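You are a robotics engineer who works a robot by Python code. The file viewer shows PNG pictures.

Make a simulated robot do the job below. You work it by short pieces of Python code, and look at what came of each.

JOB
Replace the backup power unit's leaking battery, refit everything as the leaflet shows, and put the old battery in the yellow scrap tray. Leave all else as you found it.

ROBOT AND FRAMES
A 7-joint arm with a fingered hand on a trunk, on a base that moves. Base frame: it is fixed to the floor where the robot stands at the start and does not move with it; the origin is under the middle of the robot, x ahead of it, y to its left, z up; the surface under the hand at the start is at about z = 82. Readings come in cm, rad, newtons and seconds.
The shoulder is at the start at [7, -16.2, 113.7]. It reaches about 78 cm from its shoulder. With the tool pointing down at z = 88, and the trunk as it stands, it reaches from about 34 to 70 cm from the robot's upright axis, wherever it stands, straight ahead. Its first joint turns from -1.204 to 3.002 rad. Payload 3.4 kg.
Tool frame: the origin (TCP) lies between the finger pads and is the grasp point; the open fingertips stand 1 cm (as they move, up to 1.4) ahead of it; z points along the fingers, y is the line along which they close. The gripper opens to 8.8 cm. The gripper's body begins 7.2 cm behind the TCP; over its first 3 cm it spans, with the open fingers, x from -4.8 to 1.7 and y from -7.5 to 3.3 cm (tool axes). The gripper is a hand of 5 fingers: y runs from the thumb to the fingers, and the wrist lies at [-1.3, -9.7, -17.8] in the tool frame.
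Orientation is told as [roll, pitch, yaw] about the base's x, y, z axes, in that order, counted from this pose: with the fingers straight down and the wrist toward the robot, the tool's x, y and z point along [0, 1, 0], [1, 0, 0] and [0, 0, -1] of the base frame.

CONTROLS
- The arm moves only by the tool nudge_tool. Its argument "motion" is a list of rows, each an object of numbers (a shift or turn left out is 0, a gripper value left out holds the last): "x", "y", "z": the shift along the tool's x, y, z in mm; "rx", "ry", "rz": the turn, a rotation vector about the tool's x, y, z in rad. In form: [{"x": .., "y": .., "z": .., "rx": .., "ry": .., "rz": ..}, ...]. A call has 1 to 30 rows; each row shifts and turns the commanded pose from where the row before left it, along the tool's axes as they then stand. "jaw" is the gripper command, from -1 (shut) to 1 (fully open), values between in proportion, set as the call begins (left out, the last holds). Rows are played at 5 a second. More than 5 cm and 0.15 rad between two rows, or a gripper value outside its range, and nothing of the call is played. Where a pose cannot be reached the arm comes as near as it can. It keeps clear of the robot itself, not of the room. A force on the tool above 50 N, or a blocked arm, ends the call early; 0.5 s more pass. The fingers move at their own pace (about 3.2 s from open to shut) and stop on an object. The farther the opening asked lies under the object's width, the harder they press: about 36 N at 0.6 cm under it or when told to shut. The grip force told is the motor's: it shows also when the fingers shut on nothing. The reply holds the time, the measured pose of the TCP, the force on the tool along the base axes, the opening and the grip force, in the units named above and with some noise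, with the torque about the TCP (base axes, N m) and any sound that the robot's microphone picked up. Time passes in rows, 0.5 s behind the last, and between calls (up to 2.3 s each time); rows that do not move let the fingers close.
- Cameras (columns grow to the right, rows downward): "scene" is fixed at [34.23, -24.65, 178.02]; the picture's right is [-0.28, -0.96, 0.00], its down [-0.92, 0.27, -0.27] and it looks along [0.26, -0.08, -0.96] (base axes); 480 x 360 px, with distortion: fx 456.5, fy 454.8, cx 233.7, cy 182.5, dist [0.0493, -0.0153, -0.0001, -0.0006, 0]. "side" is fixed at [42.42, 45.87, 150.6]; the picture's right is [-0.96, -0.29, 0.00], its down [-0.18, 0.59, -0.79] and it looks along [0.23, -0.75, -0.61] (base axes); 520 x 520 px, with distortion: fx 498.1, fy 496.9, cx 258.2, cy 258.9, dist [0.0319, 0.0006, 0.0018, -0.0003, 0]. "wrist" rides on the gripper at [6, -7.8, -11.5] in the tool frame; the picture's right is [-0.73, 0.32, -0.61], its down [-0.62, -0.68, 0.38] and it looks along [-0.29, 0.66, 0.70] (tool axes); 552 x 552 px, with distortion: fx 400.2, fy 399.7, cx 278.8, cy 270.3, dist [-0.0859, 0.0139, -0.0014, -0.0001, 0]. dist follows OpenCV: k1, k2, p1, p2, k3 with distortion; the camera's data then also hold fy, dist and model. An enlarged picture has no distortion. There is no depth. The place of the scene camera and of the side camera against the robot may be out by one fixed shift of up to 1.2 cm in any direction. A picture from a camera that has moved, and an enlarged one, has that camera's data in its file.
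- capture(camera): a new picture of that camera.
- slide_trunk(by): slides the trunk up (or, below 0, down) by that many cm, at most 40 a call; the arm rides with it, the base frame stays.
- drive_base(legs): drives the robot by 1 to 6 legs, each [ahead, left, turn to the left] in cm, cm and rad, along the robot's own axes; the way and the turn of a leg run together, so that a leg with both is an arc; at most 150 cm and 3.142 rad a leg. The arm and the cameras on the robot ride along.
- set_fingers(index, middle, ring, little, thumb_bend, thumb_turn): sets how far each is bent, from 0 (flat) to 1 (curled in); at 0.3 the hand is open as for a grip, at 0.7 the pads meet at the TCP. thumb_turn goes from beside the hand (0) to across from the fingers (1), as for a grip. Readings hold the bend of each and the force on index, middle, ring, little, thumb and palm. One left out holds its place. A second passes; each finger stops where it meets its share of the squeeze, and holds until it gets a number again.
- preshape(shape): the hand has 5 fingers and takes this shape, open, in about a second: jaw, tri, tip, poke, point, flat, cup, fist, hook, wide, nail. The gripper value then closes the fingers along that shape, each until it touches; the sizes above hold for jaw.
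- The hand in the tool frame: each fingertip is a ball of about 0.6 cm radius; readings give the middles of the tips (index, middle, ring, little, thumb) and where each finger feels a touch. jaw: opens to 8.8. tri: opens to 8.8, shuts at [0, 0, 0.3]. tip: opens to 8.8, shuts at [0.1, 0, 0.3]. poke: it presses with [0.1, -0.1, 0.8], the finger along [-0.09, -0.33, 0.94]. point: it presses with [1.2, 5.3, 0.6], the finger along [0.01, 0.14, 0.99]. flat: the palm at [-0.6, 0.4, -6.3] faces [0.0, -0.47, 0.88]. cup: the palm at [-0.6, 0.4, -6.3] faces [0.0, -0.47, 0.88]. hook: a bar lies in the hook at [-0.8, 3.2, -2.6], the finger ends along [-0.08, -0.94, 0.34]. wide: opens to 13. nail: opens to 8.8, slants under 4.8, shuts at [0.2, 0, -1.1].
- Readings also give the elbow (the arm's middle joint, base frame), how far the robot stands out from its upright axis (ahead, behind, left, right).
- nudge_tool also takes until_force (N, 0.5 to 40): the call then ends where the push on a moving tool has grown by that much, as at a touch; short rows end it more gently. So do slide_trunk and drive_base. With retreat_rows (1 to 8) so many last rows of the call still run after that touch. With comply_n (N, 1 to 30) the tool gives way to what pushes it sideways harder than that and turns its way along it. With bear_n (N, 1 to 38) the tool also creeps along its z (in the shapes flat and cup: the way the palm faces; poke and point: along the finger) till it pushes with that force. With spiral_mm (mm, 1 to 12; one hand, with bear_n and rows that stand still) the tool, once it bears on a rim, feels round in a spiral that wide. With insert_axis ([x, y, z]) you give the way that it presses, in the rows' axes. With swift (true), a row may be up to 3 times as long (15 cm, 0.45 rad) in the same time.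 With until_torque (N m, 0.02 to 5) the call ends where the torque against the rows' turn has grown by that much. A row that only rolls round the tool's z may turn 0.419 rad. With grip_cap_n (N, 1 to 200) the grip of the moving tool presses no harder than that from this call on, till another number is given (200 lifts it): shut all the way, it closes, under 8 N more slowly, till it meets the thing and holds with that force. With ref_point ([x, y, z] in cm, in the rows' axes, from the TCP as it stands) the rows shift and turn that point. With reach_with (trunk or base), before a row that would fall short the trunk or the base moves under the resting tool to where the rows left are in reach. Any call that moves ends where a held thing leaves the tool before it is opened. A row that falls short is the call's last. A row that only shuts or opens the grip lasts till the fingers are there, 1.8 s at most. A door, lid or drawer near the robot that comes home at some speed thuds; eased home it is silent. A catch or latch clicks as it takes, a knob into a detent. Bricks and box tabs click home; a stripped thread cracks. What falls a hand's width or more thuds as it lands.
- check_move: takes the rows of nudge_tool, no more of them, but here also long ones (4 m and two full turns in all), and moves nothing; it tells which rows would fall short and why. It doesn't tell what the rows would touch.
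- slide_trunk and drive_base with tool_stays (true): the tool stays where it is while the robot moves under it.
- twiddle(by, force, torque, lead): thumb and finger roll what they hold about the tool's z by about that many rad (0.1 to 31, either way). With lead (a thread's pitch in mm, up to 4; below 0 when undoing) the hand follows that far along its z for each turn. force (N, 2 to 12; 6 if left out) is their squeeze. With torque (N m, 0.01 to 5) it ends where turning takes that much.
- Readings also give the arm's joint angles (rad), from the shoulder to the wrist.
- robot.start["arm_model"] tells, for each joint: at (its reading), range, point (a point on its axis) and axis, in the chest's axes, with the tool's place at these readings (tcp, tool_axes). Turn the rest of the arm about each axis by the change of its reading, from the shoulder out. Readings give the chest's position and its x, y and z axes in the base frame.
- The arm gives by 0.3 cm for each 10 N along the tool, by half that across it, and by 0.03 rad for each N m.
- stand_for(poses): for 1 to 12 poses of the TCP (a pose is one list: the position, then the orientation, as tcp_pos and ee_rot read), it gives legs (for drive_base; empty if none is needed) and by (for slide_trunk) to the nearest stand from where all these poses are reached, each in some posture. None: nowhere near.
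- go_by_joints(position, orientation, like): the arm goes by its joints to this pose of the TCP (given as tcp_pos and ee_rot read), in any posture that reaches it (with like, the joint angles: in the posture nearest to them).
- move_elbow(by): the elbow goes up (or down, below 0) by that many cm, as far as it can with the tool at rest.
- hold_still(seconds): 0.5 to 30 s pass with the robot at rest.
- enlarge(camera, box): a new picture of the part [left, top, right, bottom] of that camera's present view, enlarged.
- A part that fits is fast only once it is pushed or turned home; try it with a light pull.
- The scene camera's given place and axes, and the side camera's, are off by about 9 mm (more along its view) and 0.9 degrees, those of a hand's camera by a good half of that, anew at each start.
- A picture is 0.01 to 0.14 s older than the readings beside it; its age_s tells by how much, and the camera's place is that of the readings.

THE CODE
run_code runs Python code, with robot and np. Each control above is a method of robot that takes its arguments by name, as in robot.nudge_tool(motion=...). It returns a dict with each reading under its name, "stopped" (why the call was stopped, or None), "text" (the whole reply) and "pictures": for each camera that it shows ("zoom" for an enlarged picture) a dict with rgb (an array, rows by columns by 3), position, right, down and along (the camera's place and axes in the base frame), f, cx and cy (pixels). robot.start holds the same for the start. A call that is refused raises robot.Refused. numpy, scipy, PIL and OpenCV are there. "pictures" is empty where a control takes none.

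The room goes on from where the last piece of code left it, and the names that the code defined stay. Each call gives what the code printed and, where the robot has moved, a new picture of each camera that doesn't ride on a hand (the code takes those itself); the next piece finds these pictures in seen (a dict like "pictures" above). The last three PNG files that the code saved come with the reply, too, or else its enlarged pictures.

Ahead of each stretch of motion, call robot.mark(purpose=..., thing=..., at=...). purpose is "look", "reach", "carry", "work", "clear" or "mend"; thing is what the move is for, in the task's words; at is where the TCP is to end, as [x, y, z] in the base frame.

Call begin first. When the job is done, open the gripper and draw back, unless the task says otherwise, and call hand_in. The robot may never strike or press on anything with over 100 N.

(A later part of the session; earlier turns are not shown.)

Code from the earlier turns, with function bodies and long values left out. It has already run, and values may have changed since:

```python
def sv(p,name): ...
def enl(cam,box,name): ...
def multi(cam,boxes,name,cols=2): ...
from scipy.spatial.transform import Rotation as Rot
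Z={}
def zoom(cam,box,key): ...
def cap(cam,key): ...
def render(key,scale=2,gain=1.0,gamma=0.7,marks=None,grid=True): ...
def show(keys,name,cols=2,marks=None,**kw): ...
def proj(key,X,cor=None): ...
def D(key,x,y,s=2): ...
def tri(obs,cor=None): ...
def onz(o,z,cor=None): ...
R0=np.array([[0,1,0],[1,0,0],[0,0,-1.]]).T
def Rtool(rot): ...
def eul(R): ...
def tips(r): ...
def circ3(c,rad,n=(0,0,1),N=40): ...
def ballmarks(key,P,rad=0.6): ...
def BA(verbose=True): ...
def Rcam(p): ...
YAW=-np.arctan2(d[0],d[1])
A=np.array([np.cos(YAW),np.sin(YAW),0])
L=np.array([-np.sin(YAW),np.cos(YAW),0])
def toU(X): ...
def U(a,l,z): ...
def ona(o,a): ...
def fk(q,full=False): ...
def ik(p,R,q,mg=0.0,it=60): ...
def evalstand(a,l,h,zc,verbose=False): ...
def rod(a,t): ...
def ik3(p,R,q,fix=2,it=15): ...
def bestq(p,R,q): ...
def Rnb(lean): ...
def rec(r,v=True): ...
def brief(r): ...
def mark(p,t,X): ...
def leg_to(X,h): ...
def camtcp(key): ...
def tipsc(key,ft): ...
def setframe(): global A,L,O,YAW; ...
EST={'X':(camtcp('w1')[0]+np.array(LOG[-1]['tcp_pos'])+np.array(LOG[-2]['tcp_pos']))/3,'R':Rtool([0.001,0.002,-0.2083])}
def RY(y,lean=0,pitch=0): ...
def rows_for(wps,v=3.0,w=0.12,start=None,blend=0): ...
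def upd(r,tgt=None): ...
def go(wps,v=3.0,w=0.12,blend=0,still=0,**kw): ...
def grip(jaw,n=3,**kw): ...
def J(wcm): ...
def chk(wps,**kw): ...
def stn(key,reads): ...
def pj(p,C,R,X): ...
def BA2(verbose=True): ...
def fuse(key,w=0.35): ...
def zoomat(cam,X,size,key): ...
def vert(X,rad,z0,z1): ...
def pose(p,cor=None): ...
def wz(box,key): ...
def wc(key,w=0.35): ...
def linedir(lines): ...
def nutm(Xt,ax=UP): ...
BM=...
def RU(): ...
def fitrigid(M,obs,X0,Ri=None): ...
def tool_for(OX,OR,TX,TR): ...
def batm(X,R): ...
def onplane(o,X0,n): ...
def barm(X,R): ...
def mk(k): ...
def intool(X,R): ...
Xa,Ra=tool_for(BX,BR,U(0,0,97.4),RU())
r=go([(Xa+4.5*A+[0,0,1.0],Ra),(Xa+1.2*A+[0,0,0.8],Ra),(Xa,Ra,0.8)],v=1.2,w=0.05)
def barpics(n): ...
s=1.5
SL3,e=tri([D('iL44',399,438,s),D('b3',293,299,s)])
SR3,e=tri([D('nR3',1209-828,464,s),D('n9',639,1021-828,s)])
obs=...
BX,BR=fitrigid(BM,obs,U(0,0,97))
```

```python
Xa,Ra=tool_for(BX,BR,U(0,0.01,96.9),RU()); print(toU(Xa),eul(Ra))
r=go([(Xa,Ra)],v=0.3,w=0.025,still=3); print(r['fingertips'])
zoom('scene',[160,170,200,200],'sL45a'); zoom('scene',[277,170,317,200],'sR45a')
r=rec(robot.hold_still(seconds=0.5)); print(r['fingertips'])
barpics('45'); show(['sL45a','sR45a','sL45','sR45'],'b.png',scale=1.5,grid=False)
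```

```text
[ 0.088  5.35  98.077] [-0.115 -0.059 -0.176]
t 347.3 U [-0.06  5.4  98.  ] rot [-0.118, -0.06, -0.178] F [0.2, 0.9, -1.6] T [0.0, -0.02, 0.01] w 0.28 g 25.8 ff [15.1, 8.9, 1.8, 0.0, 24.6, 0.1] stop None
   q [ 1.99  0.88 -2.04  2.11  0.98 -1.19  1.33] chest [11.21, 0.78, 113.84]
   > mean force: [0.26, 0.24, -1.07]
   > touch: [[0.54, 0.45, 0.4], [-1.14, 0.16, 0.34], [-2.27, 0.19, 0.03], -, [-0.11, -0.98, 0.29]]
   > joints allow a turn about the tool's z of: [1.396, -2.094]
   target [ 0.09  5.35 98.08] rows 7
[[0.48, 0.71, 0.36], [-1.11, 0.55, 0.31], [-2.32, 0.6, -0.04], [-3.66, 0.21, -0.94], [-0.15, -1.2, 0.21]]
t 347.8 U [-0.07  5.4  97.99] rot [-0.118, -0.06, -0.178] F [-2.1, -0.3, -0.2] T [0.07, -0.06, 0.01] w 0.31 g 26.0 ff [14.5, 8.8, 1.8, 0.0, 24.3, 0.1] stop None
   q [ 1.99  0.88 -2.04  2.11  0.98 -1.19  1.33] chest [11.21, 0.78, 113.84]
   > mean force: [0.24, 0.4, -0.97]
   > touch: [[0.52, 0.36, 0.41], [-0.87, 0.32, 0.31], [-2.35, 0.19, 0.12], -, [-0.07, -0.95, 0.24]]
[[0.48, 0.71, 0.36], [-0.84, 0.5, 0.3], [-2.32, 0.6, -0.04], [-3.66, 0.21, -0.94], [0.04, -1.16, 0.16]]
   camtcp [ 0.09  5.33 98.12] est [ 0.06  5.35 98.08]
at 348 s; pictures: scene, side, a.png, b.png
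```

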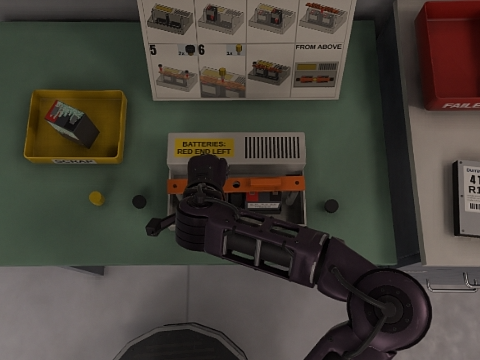

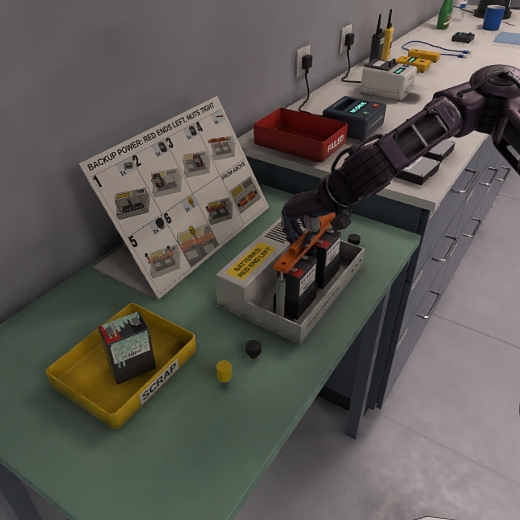

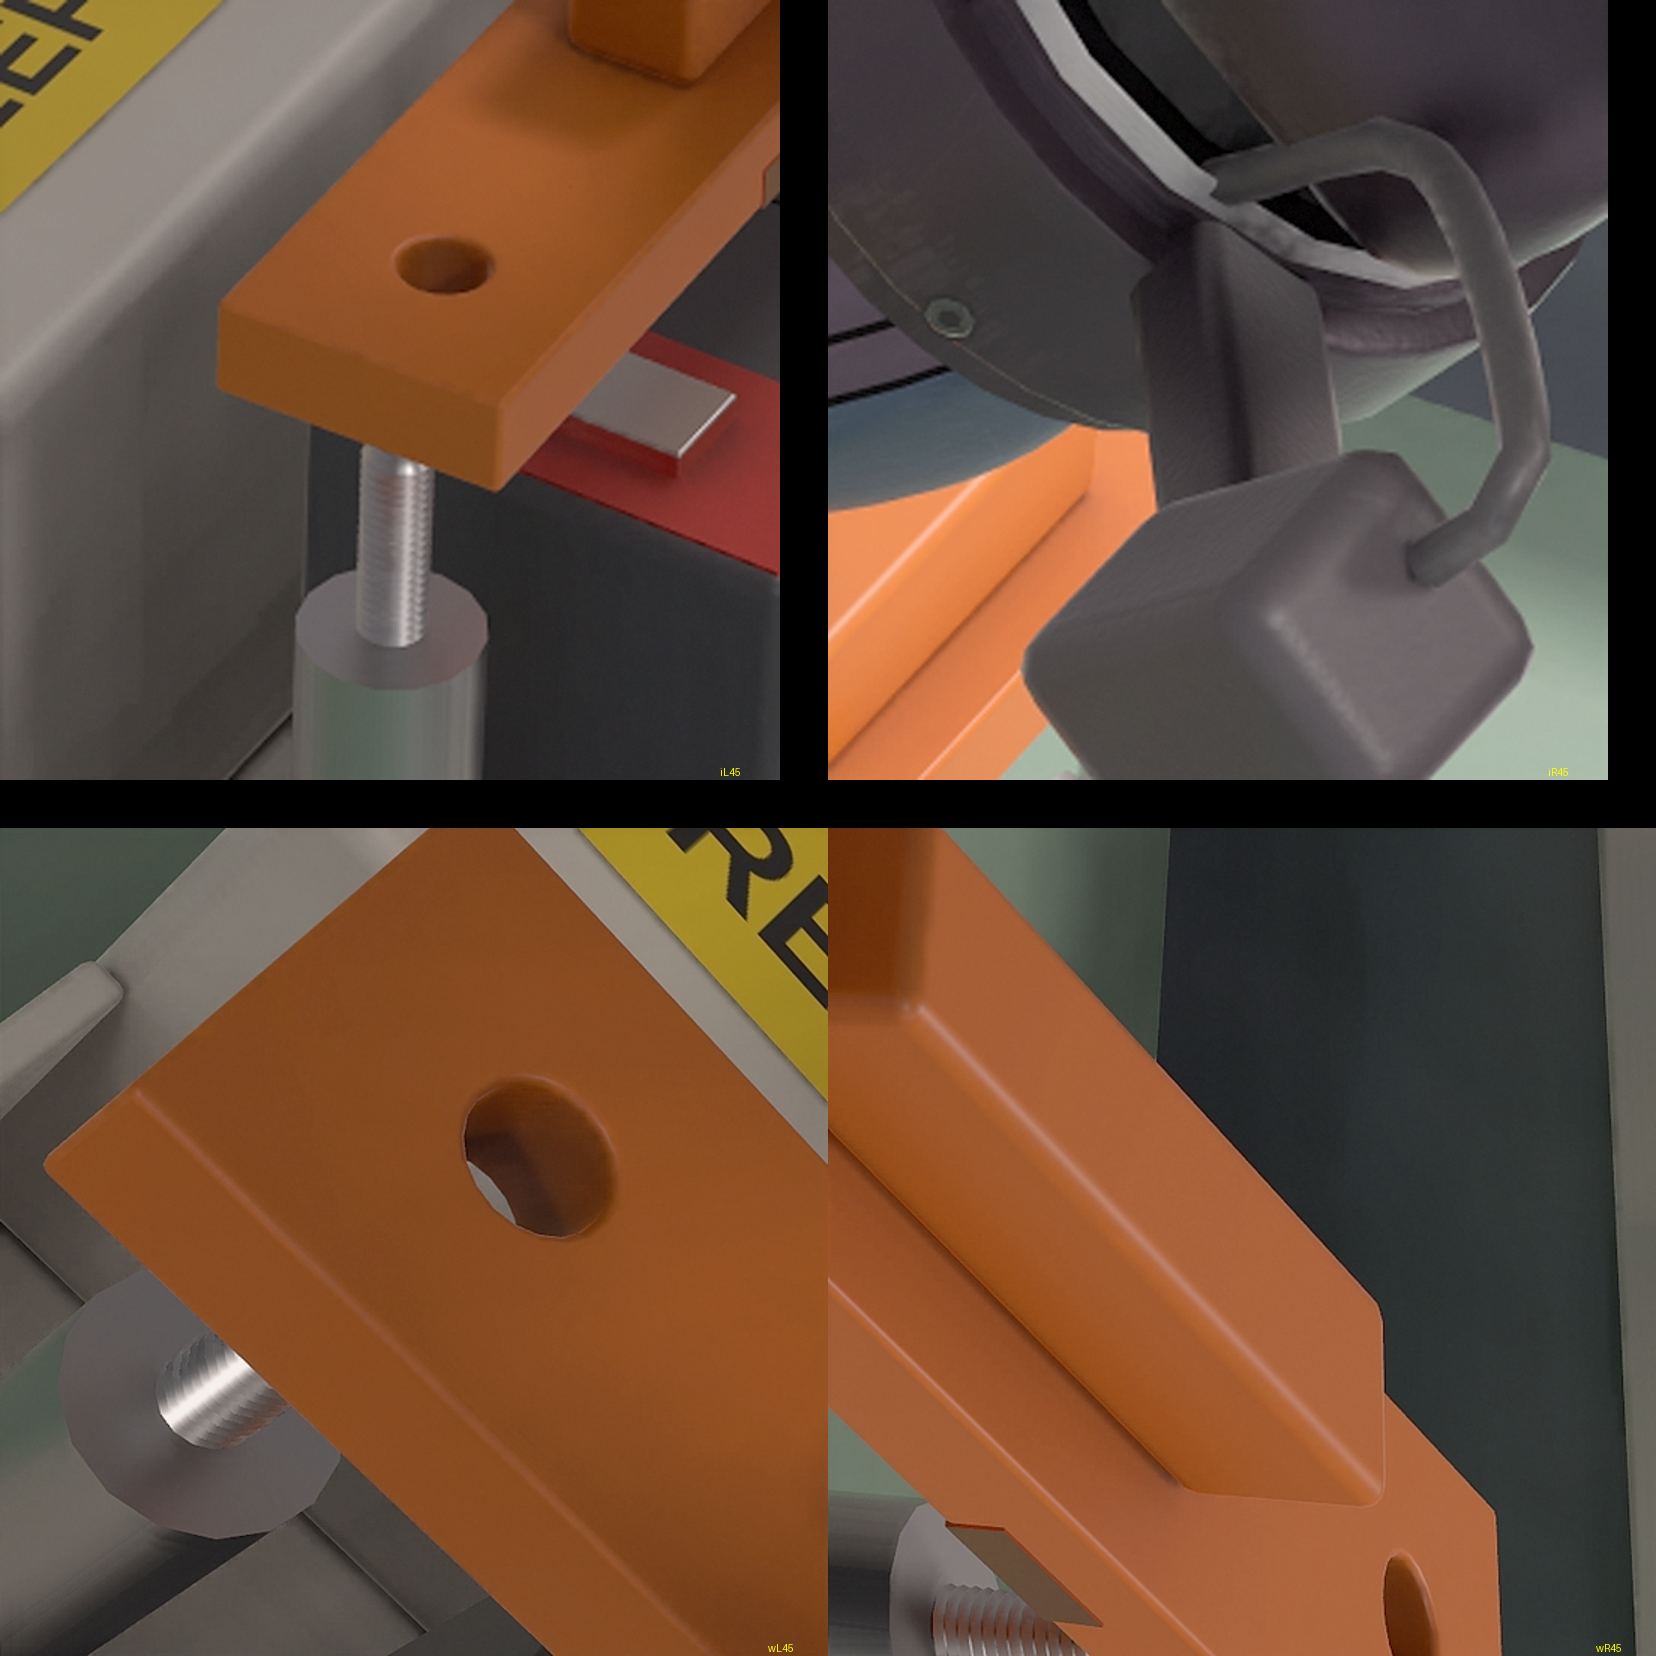

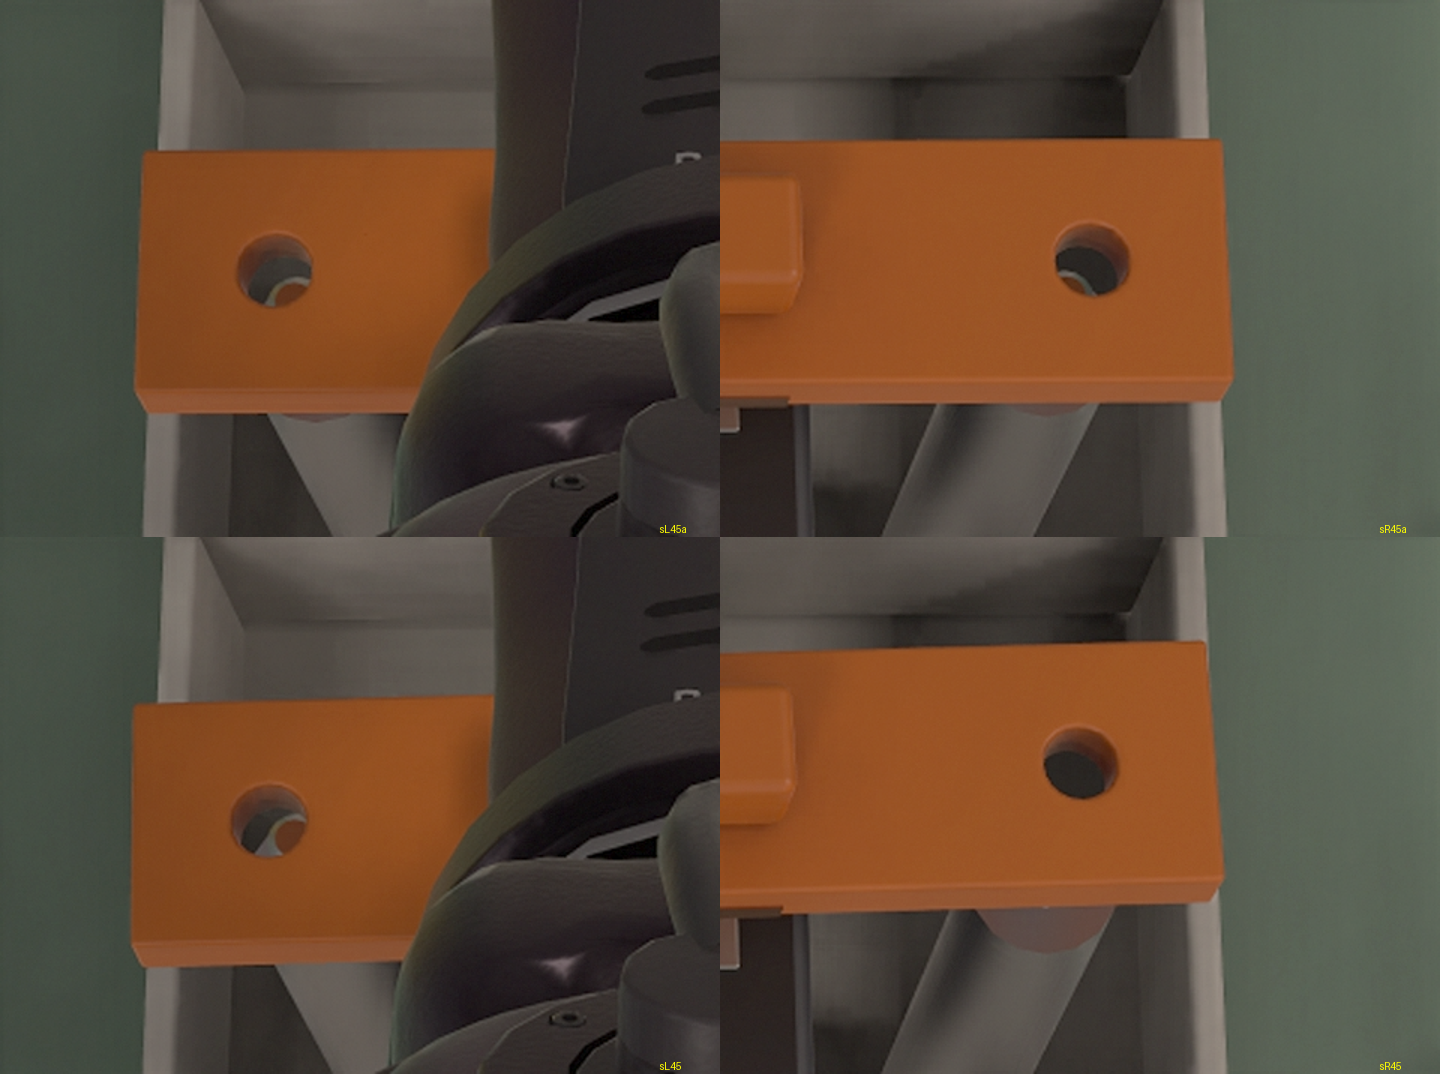

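```python
def omask(p):
    a=np.asarray(p['rgb']).astype(float); return (a[...,0]>1.35*a[...,1])&(a[...,0]>2.0*a[...,2])&(a[...,1]>0.3*a[...,0])&(a[...,0]>50)
def ends(kL,kR):
    mL=omask(Z[kL]); mR=omask(Z[kR])
    yL=np.mean([np.argmax(mL[:,c]) for c in range(175,190)]); xL=np.mean([np.argmax(mL[int(yL)+k]) for k in range(70,90)])
    yR=np.mean([np.argmax(mR[:,c]) for c in range(238,253)]); xR=np.mean([479-np.argmax(mR[int(yR)+k,::-1]) for k in range(70,90)])
    return np.array([xL,yL,xR,yR])
def samp():
    zoom('scene',[160,170,200,200],'tL'); zoom('scene',[277,170,317,200],'tR'); return ends('tL','tR')
ref=ends('sL45a','sR45a'); print(ref,(ends('sL45','sR45')-ref)/64)
r=rec(robot.nudge_tool(motion=[{'x':0}],grip_cap_n=19),False); print(r['time'],(samp()-ref)/64,r['finger forces'],r['fingertips'][1])
for dt in (0.5,0.6,0.5):
    r=rec(robot.hold_still(seconds=dt),False); print(r['time'],(samp()-ref)/64,r['finger forces'],r['fingertips'][1],r['force'])
barpics('46')
```

```text
[ 92.    99.   338.05  92.  ] [-0.064  0.141 -0.13  -0.332]
348.5 [-0.119  0.501 -0.367 -1.192] [12.2, 6.6, 1.9, 0.0, 19.6, 0.0] [-0.82, 0.66, 0.28]
349.0 [-0.12   1.292 -1.884 -1.438] [11.1, 6.3, 2.9, 0.0, 18.1, 0.0] [-0.7, 0.71, 0.41] [-0.3, -0.7, -1.3]
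349.6 [-0.13   0.985 -0.78  -1.438] [10.1, 6.9, 1.9, 0.0, 18.0, 0.0] [-0.7, 0.71, 0.41] [-0.6, 0.2, -1.9]
350.1 [-0.191  1.04  -0.877 -1.438] [11.4, 6.8, 1.8, 0.1, 17.8, 0.0] [-0.82, 0.68, 0.46] [0.3, -1.0, -0.7]
   camtcp [ 0.09  5.33 98.13] est [ 0.07  5.34 98.09]
at 350 s; pictures: scene, side, a.png, b.png
```

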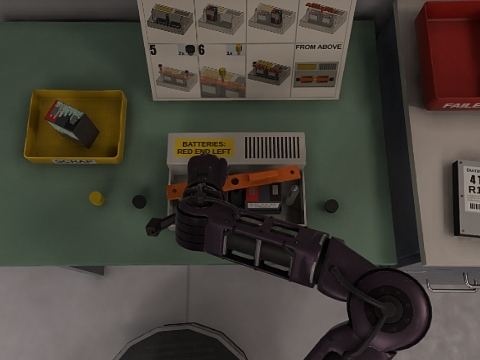

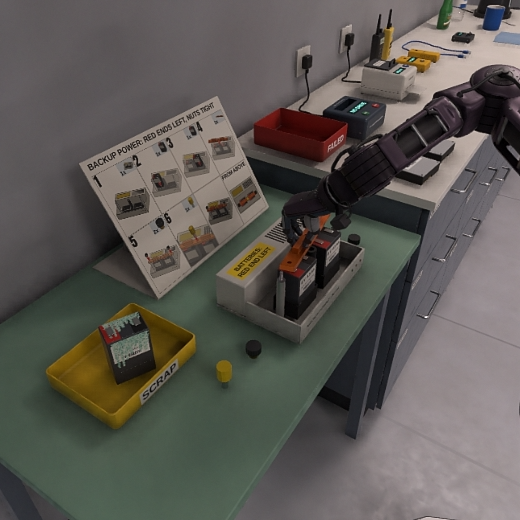

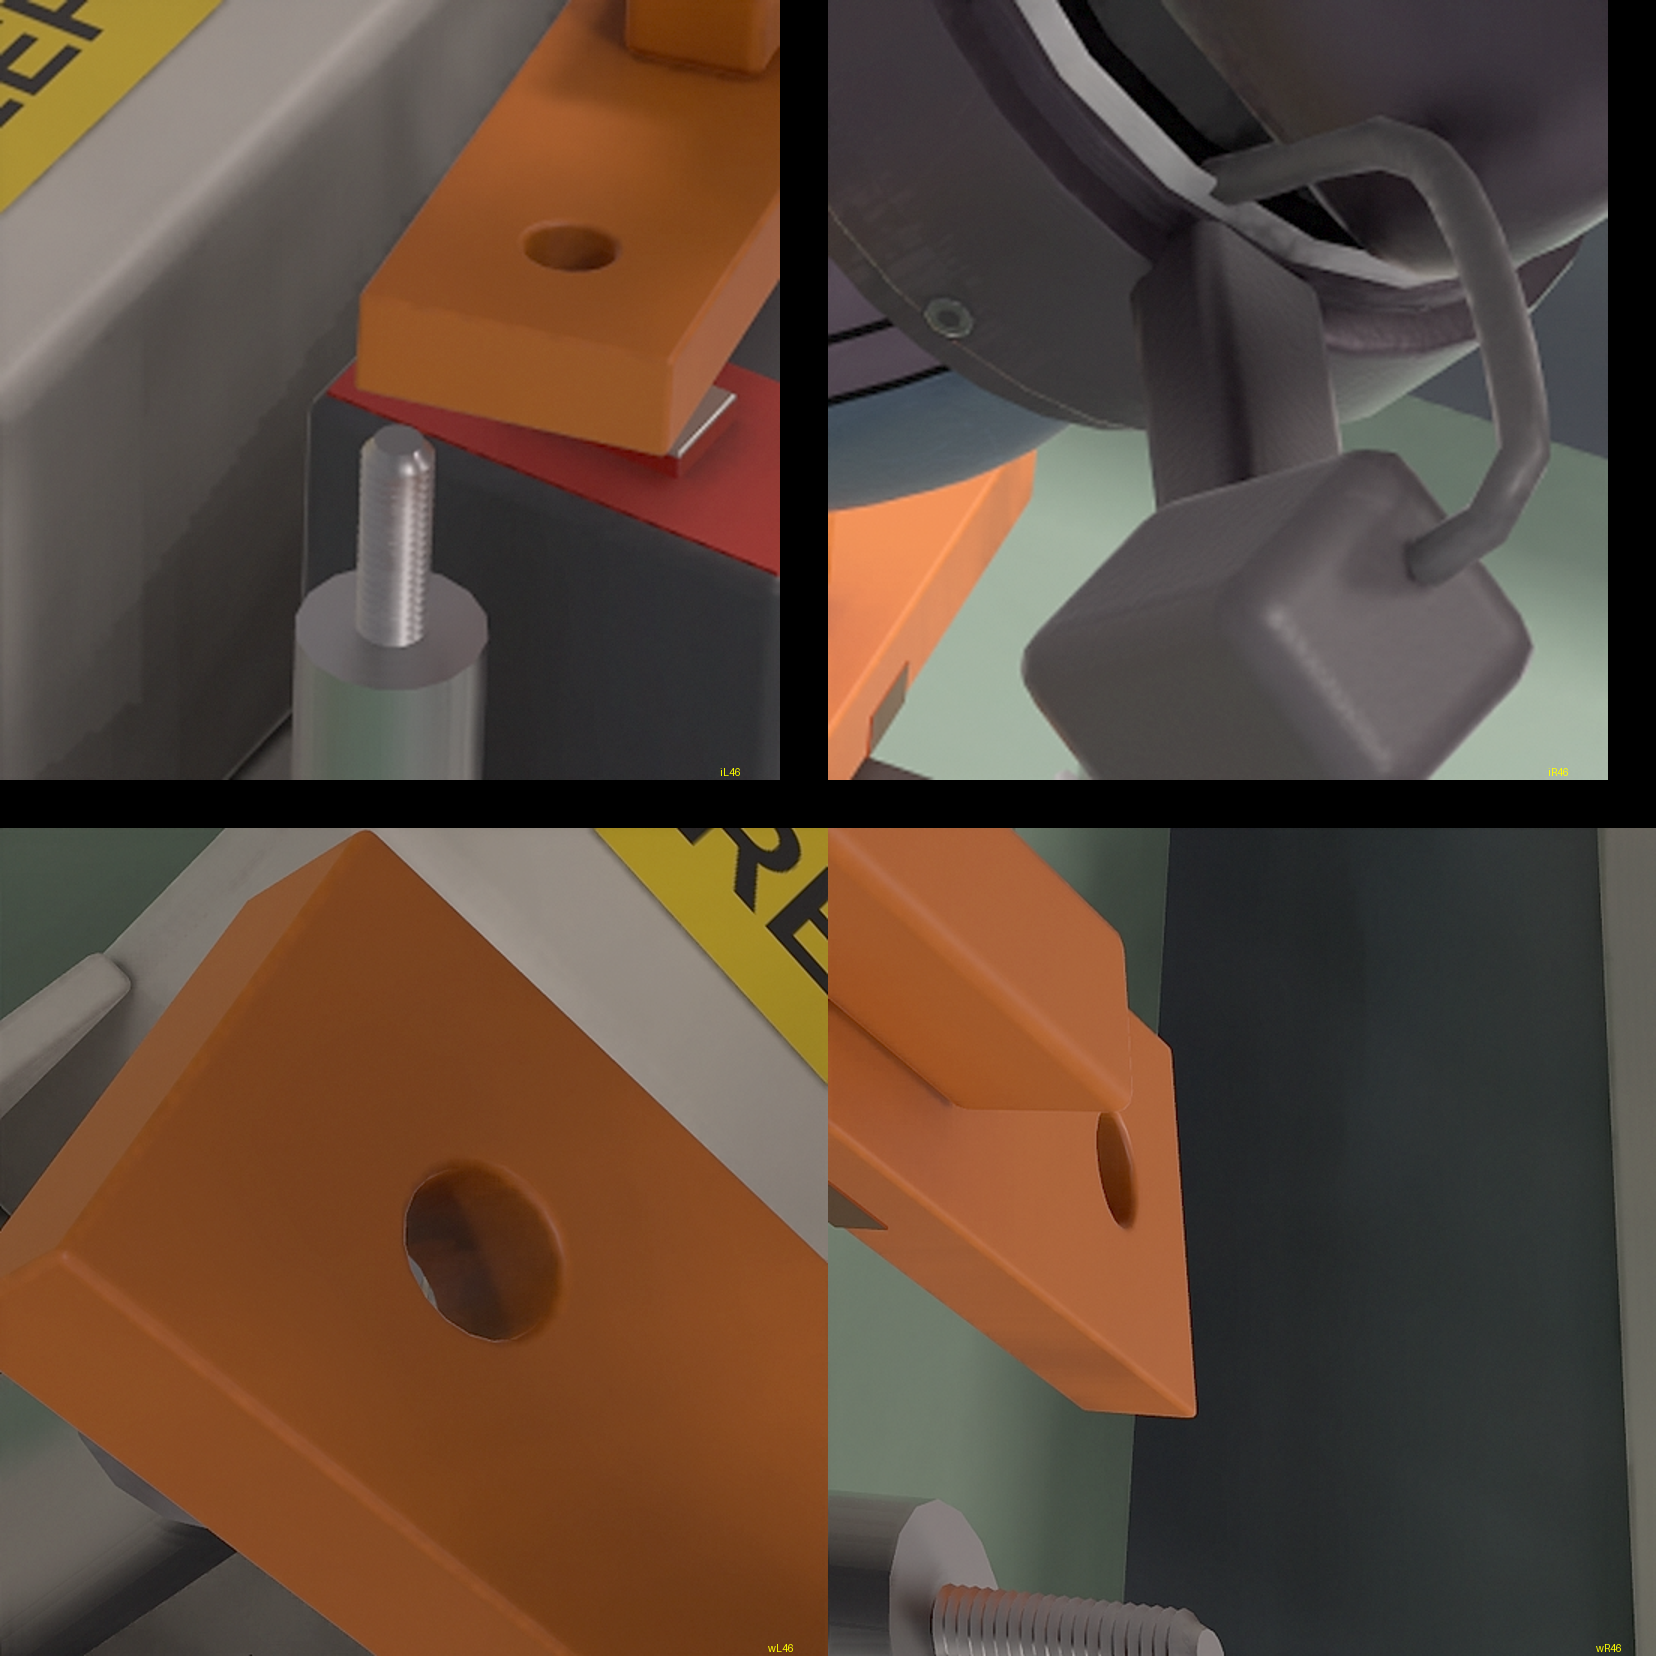

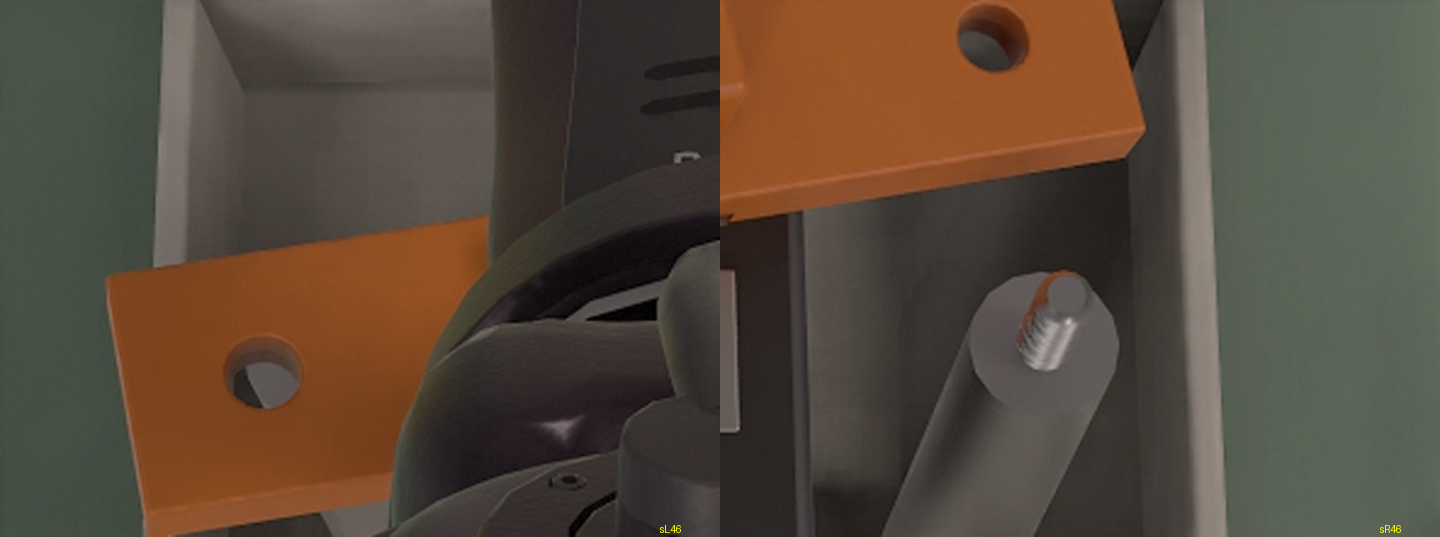

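```python
obs=[('hL',D('iL46',572,247,s)),('FLt',D('iL46',671,359,s)),('BLt',D('iL46',360,294,s)),('FLb',D('iL46',667,456,s)),('BLb',D('iL46',357,388,s)),
('hL',D('sL46',263,371,s)),('BLt',D('sL46',108,277,s)),('FLt',D('sL46',144,516,s)),('hR',D('sR46',993-720,37,s)),('FRt',D('sR46',1145-720,128,s)),
('hR',D('wR46',1116-828,1168-828,s)),('FRt',D('wR46',1197-828,1416-828,s)),('BRt',D('wR46',1172-828,1048-828,s)),('hL',D('wL46',483,1251-828,s))]
BX,BR=fitrigid(BM,obs,U(0,0,97)); intool(BX,BR)
for n in ('hL','hR','FRb'): print(n,toU(BX+BR@BM[n]),toU(BX+BR@(np.array(BM[n])-[0,0,.84])))
zoom('side',[250,190,370,310],'g6'); show('w46','a.png',grid=False); show('g6','b.png',grid=False)
```

```text
fit [ 0.75  0.27 96.2 ] rot [0.137 0.046 0.204] res [0.02 0.03 0.03 0.04 0.01 0.04 0.04 0.03 0.02 0.01 0.01 0.03 0.03 0.01]
in tool [-4.856  0.047  2.488] [0.259 0.093 0.103]
hL [-1.47  11.118 97.767] [-1.52  11.228 96.936]
hR [  2.977 -10.569  94.626] [  2.927 -10.459  93.795]
FRb [  1.959 -12.058  93.642] [  1.909 -11.948  92.811]
at 350 s; pictures: a.png, b.png
```

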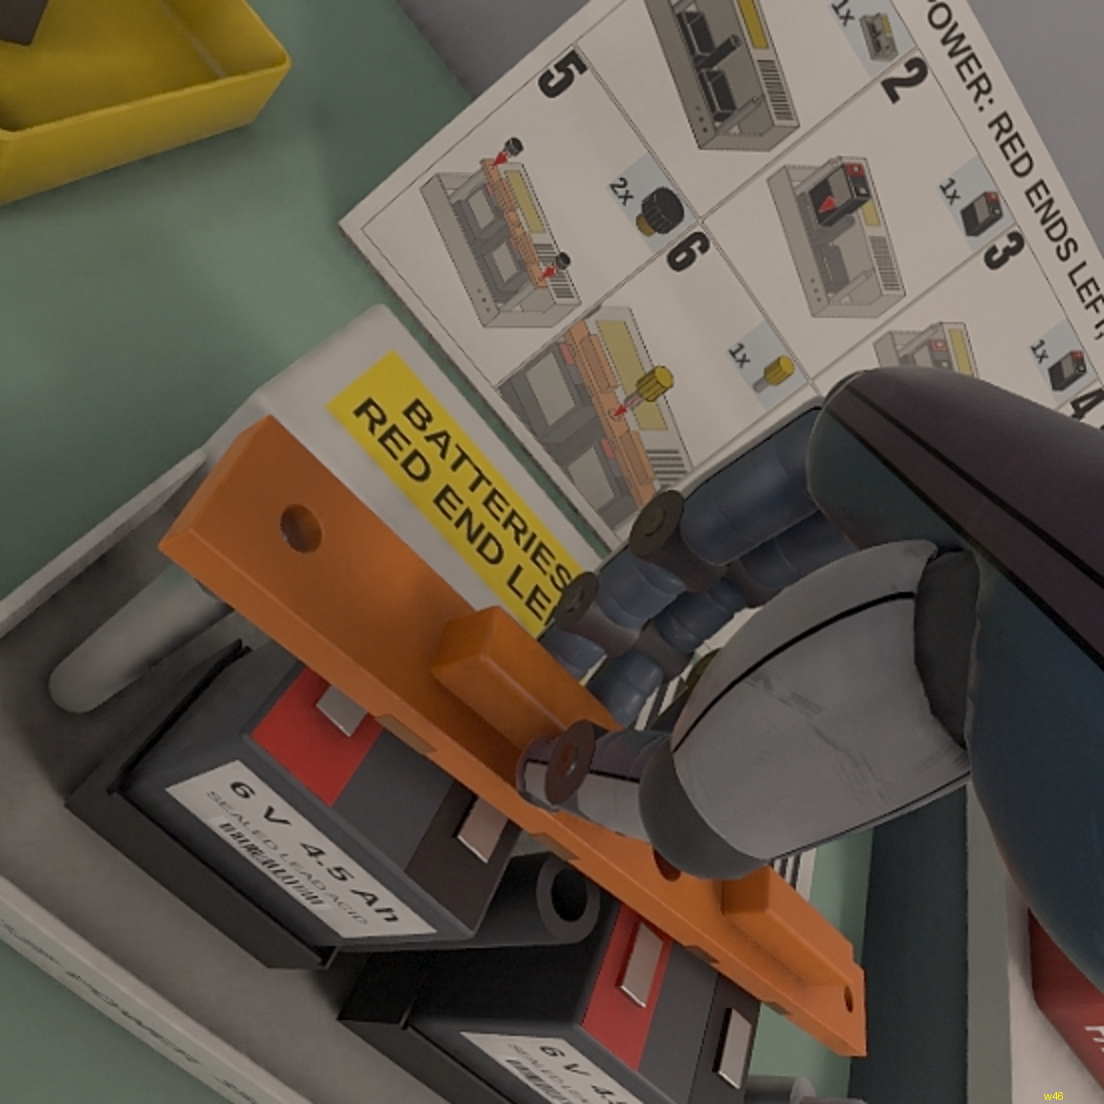

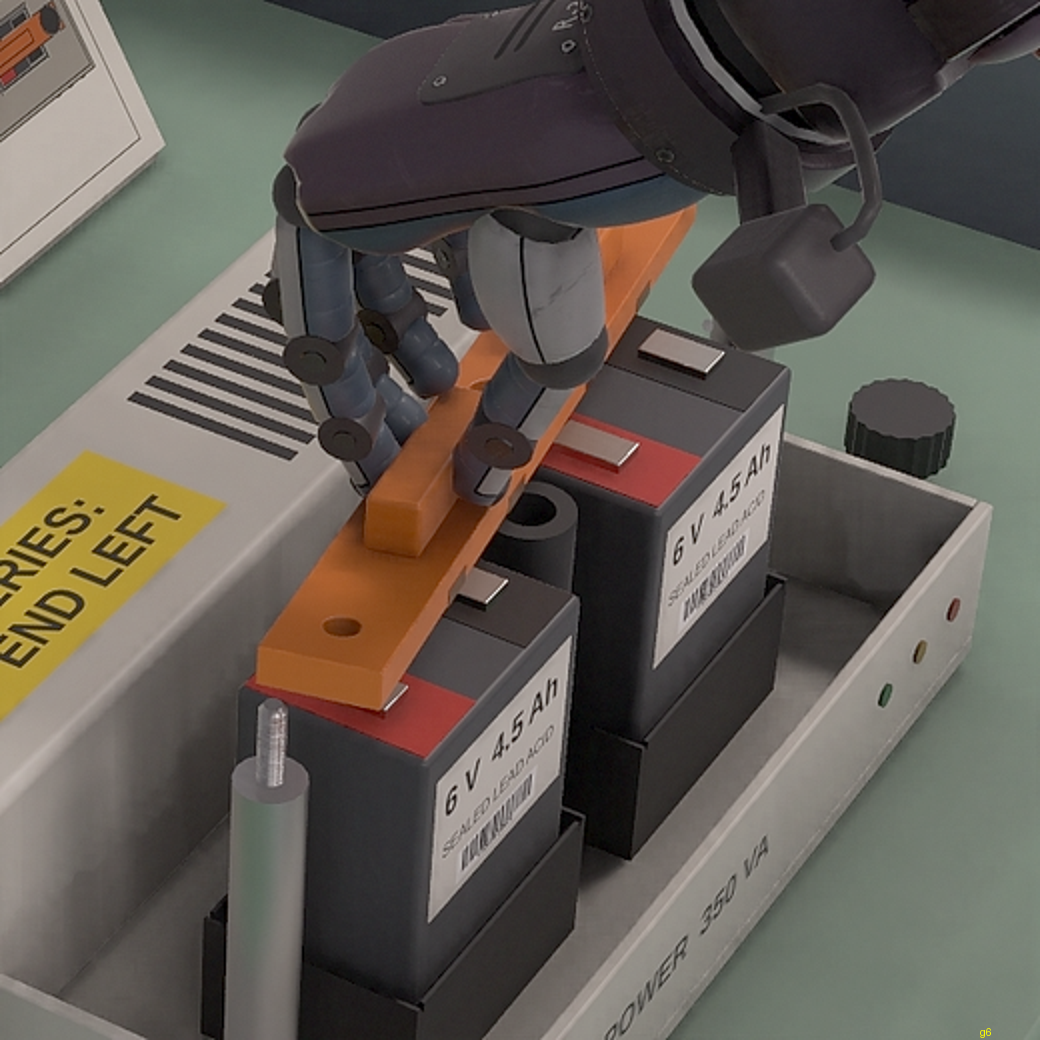

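```python
X0=EST['X'].copy(); Rr=rod(A,-0.06)@rod(L,-0.04)@EST['R']; d=-0.8*A-0.2*L
mark('mend','orange clamp bar',X0+d-[0,0,2.85])
r=go([(X0+d-[0,0,0.5],Rr,0.35),(X0+d-[0,0,2.2],Rr,0.4),(X0+d-[0,0,3.3],Rr,0.12)],w=0.03,until_force=4)
wc('w47'); zoom('side',[250,190,370,310],'g7'); zoom('scene',[155,120,320,245],'g8')
show('w47','a.png',grid=False); show('g7','b.png',grid=False); show('g8','c.png',grid=False)
```

```text
t 353.9 U [-0.62  5.14 95.36] rot [-0.19, -0.095, -0.173] F [0.2, -0.5, 0.6] T [-0.1, -0.02, -0.02] w 0.34 g 18.9 ff [10.0, 6.1, 5.2, 0.0, 17.7, 0.0] stop stopped in row 17: the force on the tool changed by as much as was asked; the commanded pose now lies on the row's line, as far along as the tool got
   q [ 1.92  0.86 -2.07  2.17  0.83 -1.26  1.43] chest [11.18, 0.79, 113.84]
   > touch: [[0.93, 0.14, 0.38], [-1.01, 0.24, 0.25], [-2.24, 0.37, 0.43], -, [-0.08, -0.99, 0.34]]
   > joints allow a turn about the tool's z of: [1.396, -2.443]
   > stopped in row 17: the force on the tool changed by as much as was asked; the commanded pose now lies on the row's line, as far along as the tool got
   target [-0.73  5.14 94.79] rows 18
   camtcp [-0.71  5.18 95.35] est [-0.65  5.15 95.36]
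at 354 s; pictures: scene, side, a.png, b.png, c.png
```

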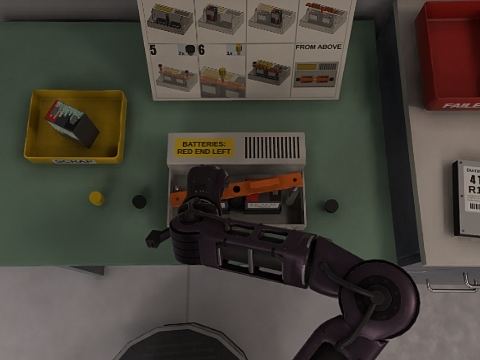

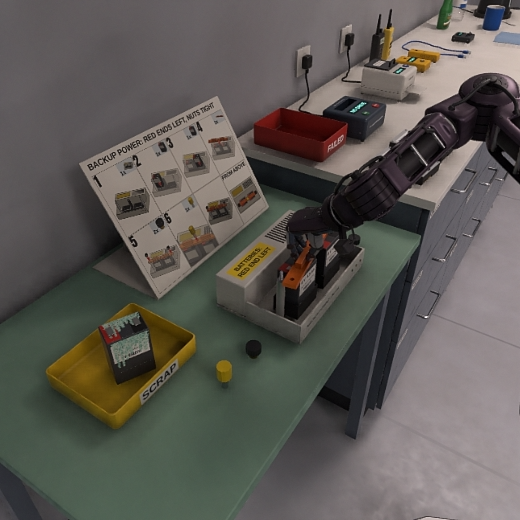

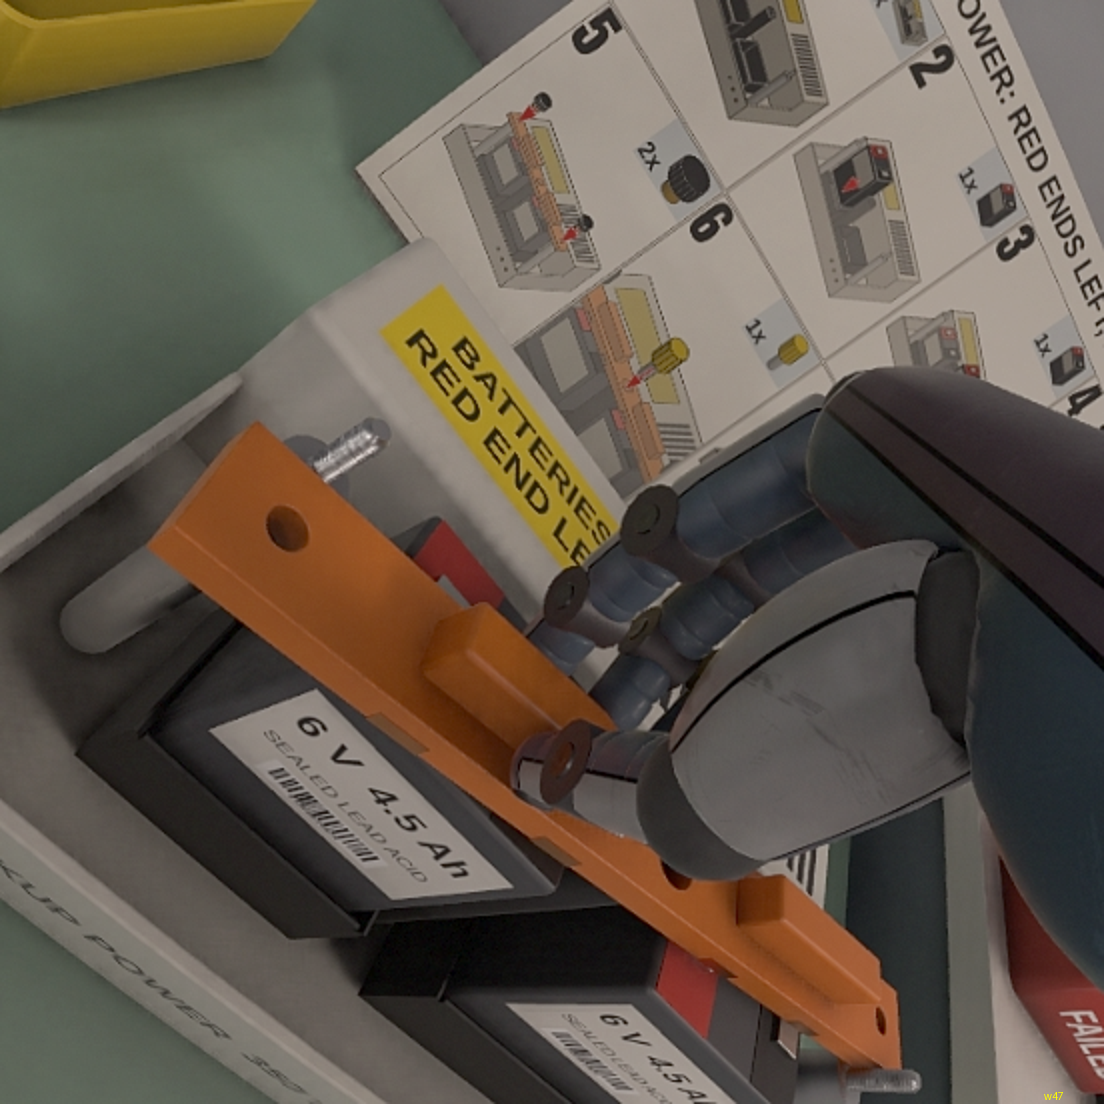

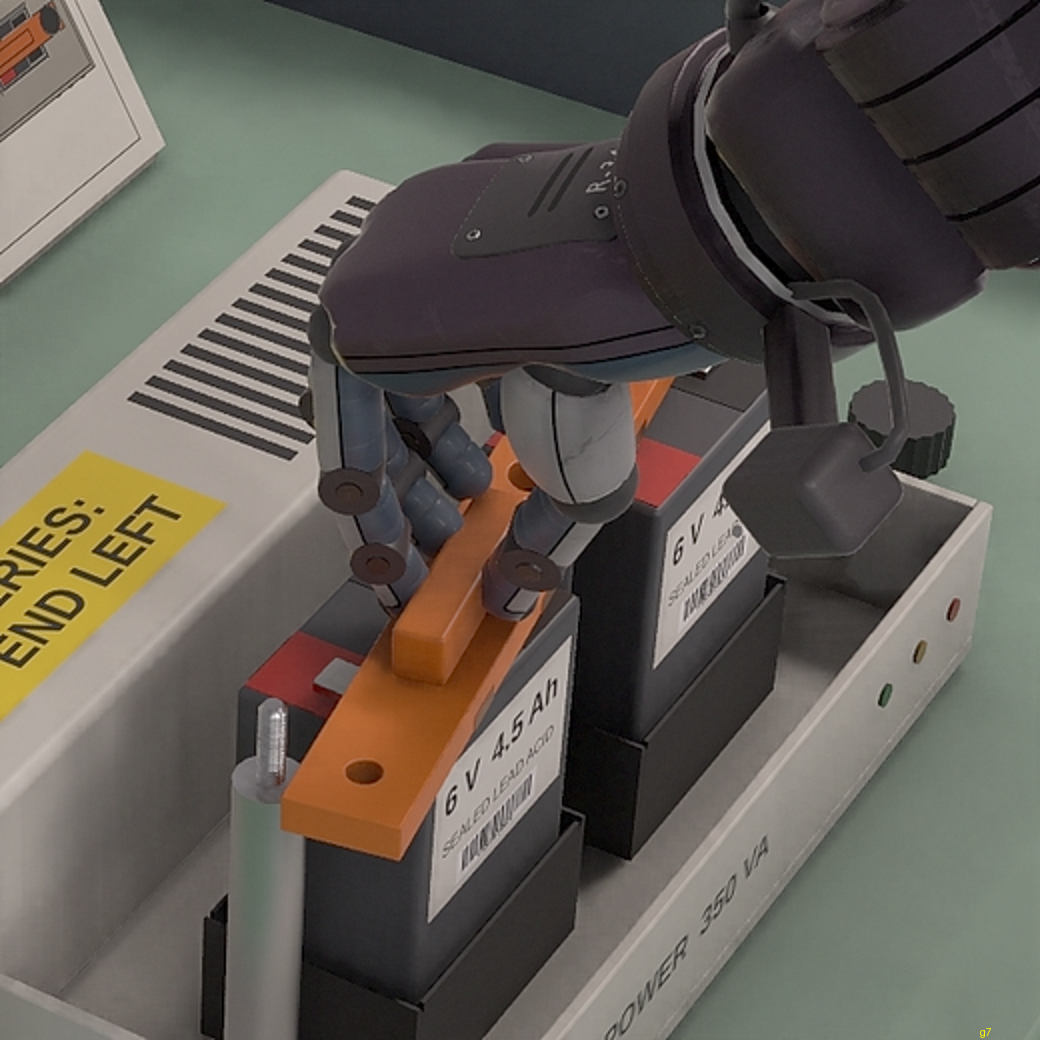

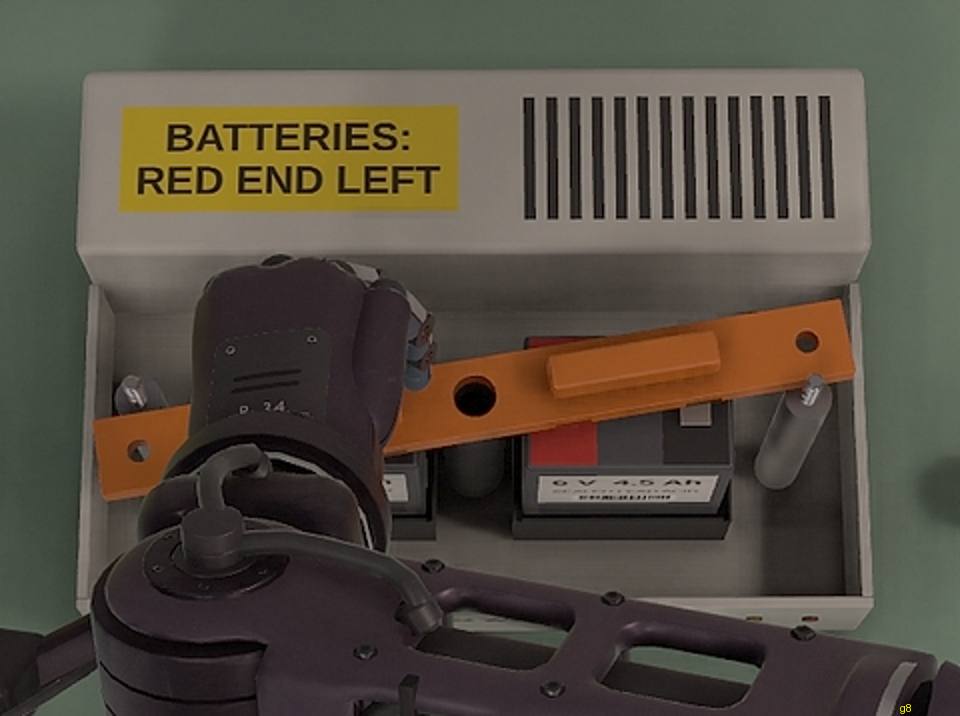

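```python
mark('mend','orange clamp bar',U(-0.15,0,94.0))
r=grip(J(3.0),n=2)
r=go([(EST['X']+[0,0,1.8],None,0.9),(U(-0.3,2.5,98),RY(YAW+0.15,-0.05)),(U(-0.15,0,97.2),RY(YAW+0.16))],v=1.6,w=0.08)
r=rec(robot.preshape(shape='tri'),False); upd(r,(EST['X'],EST['R']))
wc('w48'); zoom('side',[250,190,370,310],'g9'); zoom('scene',[155,120,320,245],'g10')
show('w48','a.png',grid=False); show('g9','b.png',grid=False); show('g10','c.png',grid=False)
```

```text
t 355.3 U [-0.73  5.23 95.42] rot [-0.179, -0.096, -0.173] F [-0.8, 0.4, 0.3] T [0.02, -0.01, -0.06] w 3.14 g 0.1 ff [0.0, 0.0, 0.0, 0.0, 0.0, 0.0] stop None
   q [ 1.92  0.86 -2.07  2.17  0.83 -1.25  1.43] chest [11.2, 0.8, 113.84]
   > mean force: [-0.06, -0.08, 0.55]
   > joints allow a turn about the tool's z of: [1.396, -2.443]
   tips [[0.42, 2.16, 0.37], [-0.84, 2.07, 0.26], [-2.33, 2.11, -0.04], [-3.69, 2.47, -1.02], [0.08, -2.18, 0.2]]
t 357.1 U [-0.33 -0.05 97.07] rot [0.004, -0.004, -0.114] F [0.6, 0.0, 0.9] T [0.0, 0.04, -0.01] w 3.16 g 0.0 ff [0.0, 0.0, 0.0, 0.1, 0.0, 0.0] stop None
   q [ 1.96  1.11 -2.02  2.05  1.13 -1.    1.02] chest [11.17, 0.75, 113.8]
   > joints allow a turn about the tool's z of: [1.571, -1.745]
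   target [-0.15 -0.   97.2 ] rows 7
   camtcp [-0.33  0.15 97.07] est [-0.27  0.05 97.11]
at 358 s; pictures: scene, side, a.png, b.png, c.png
```

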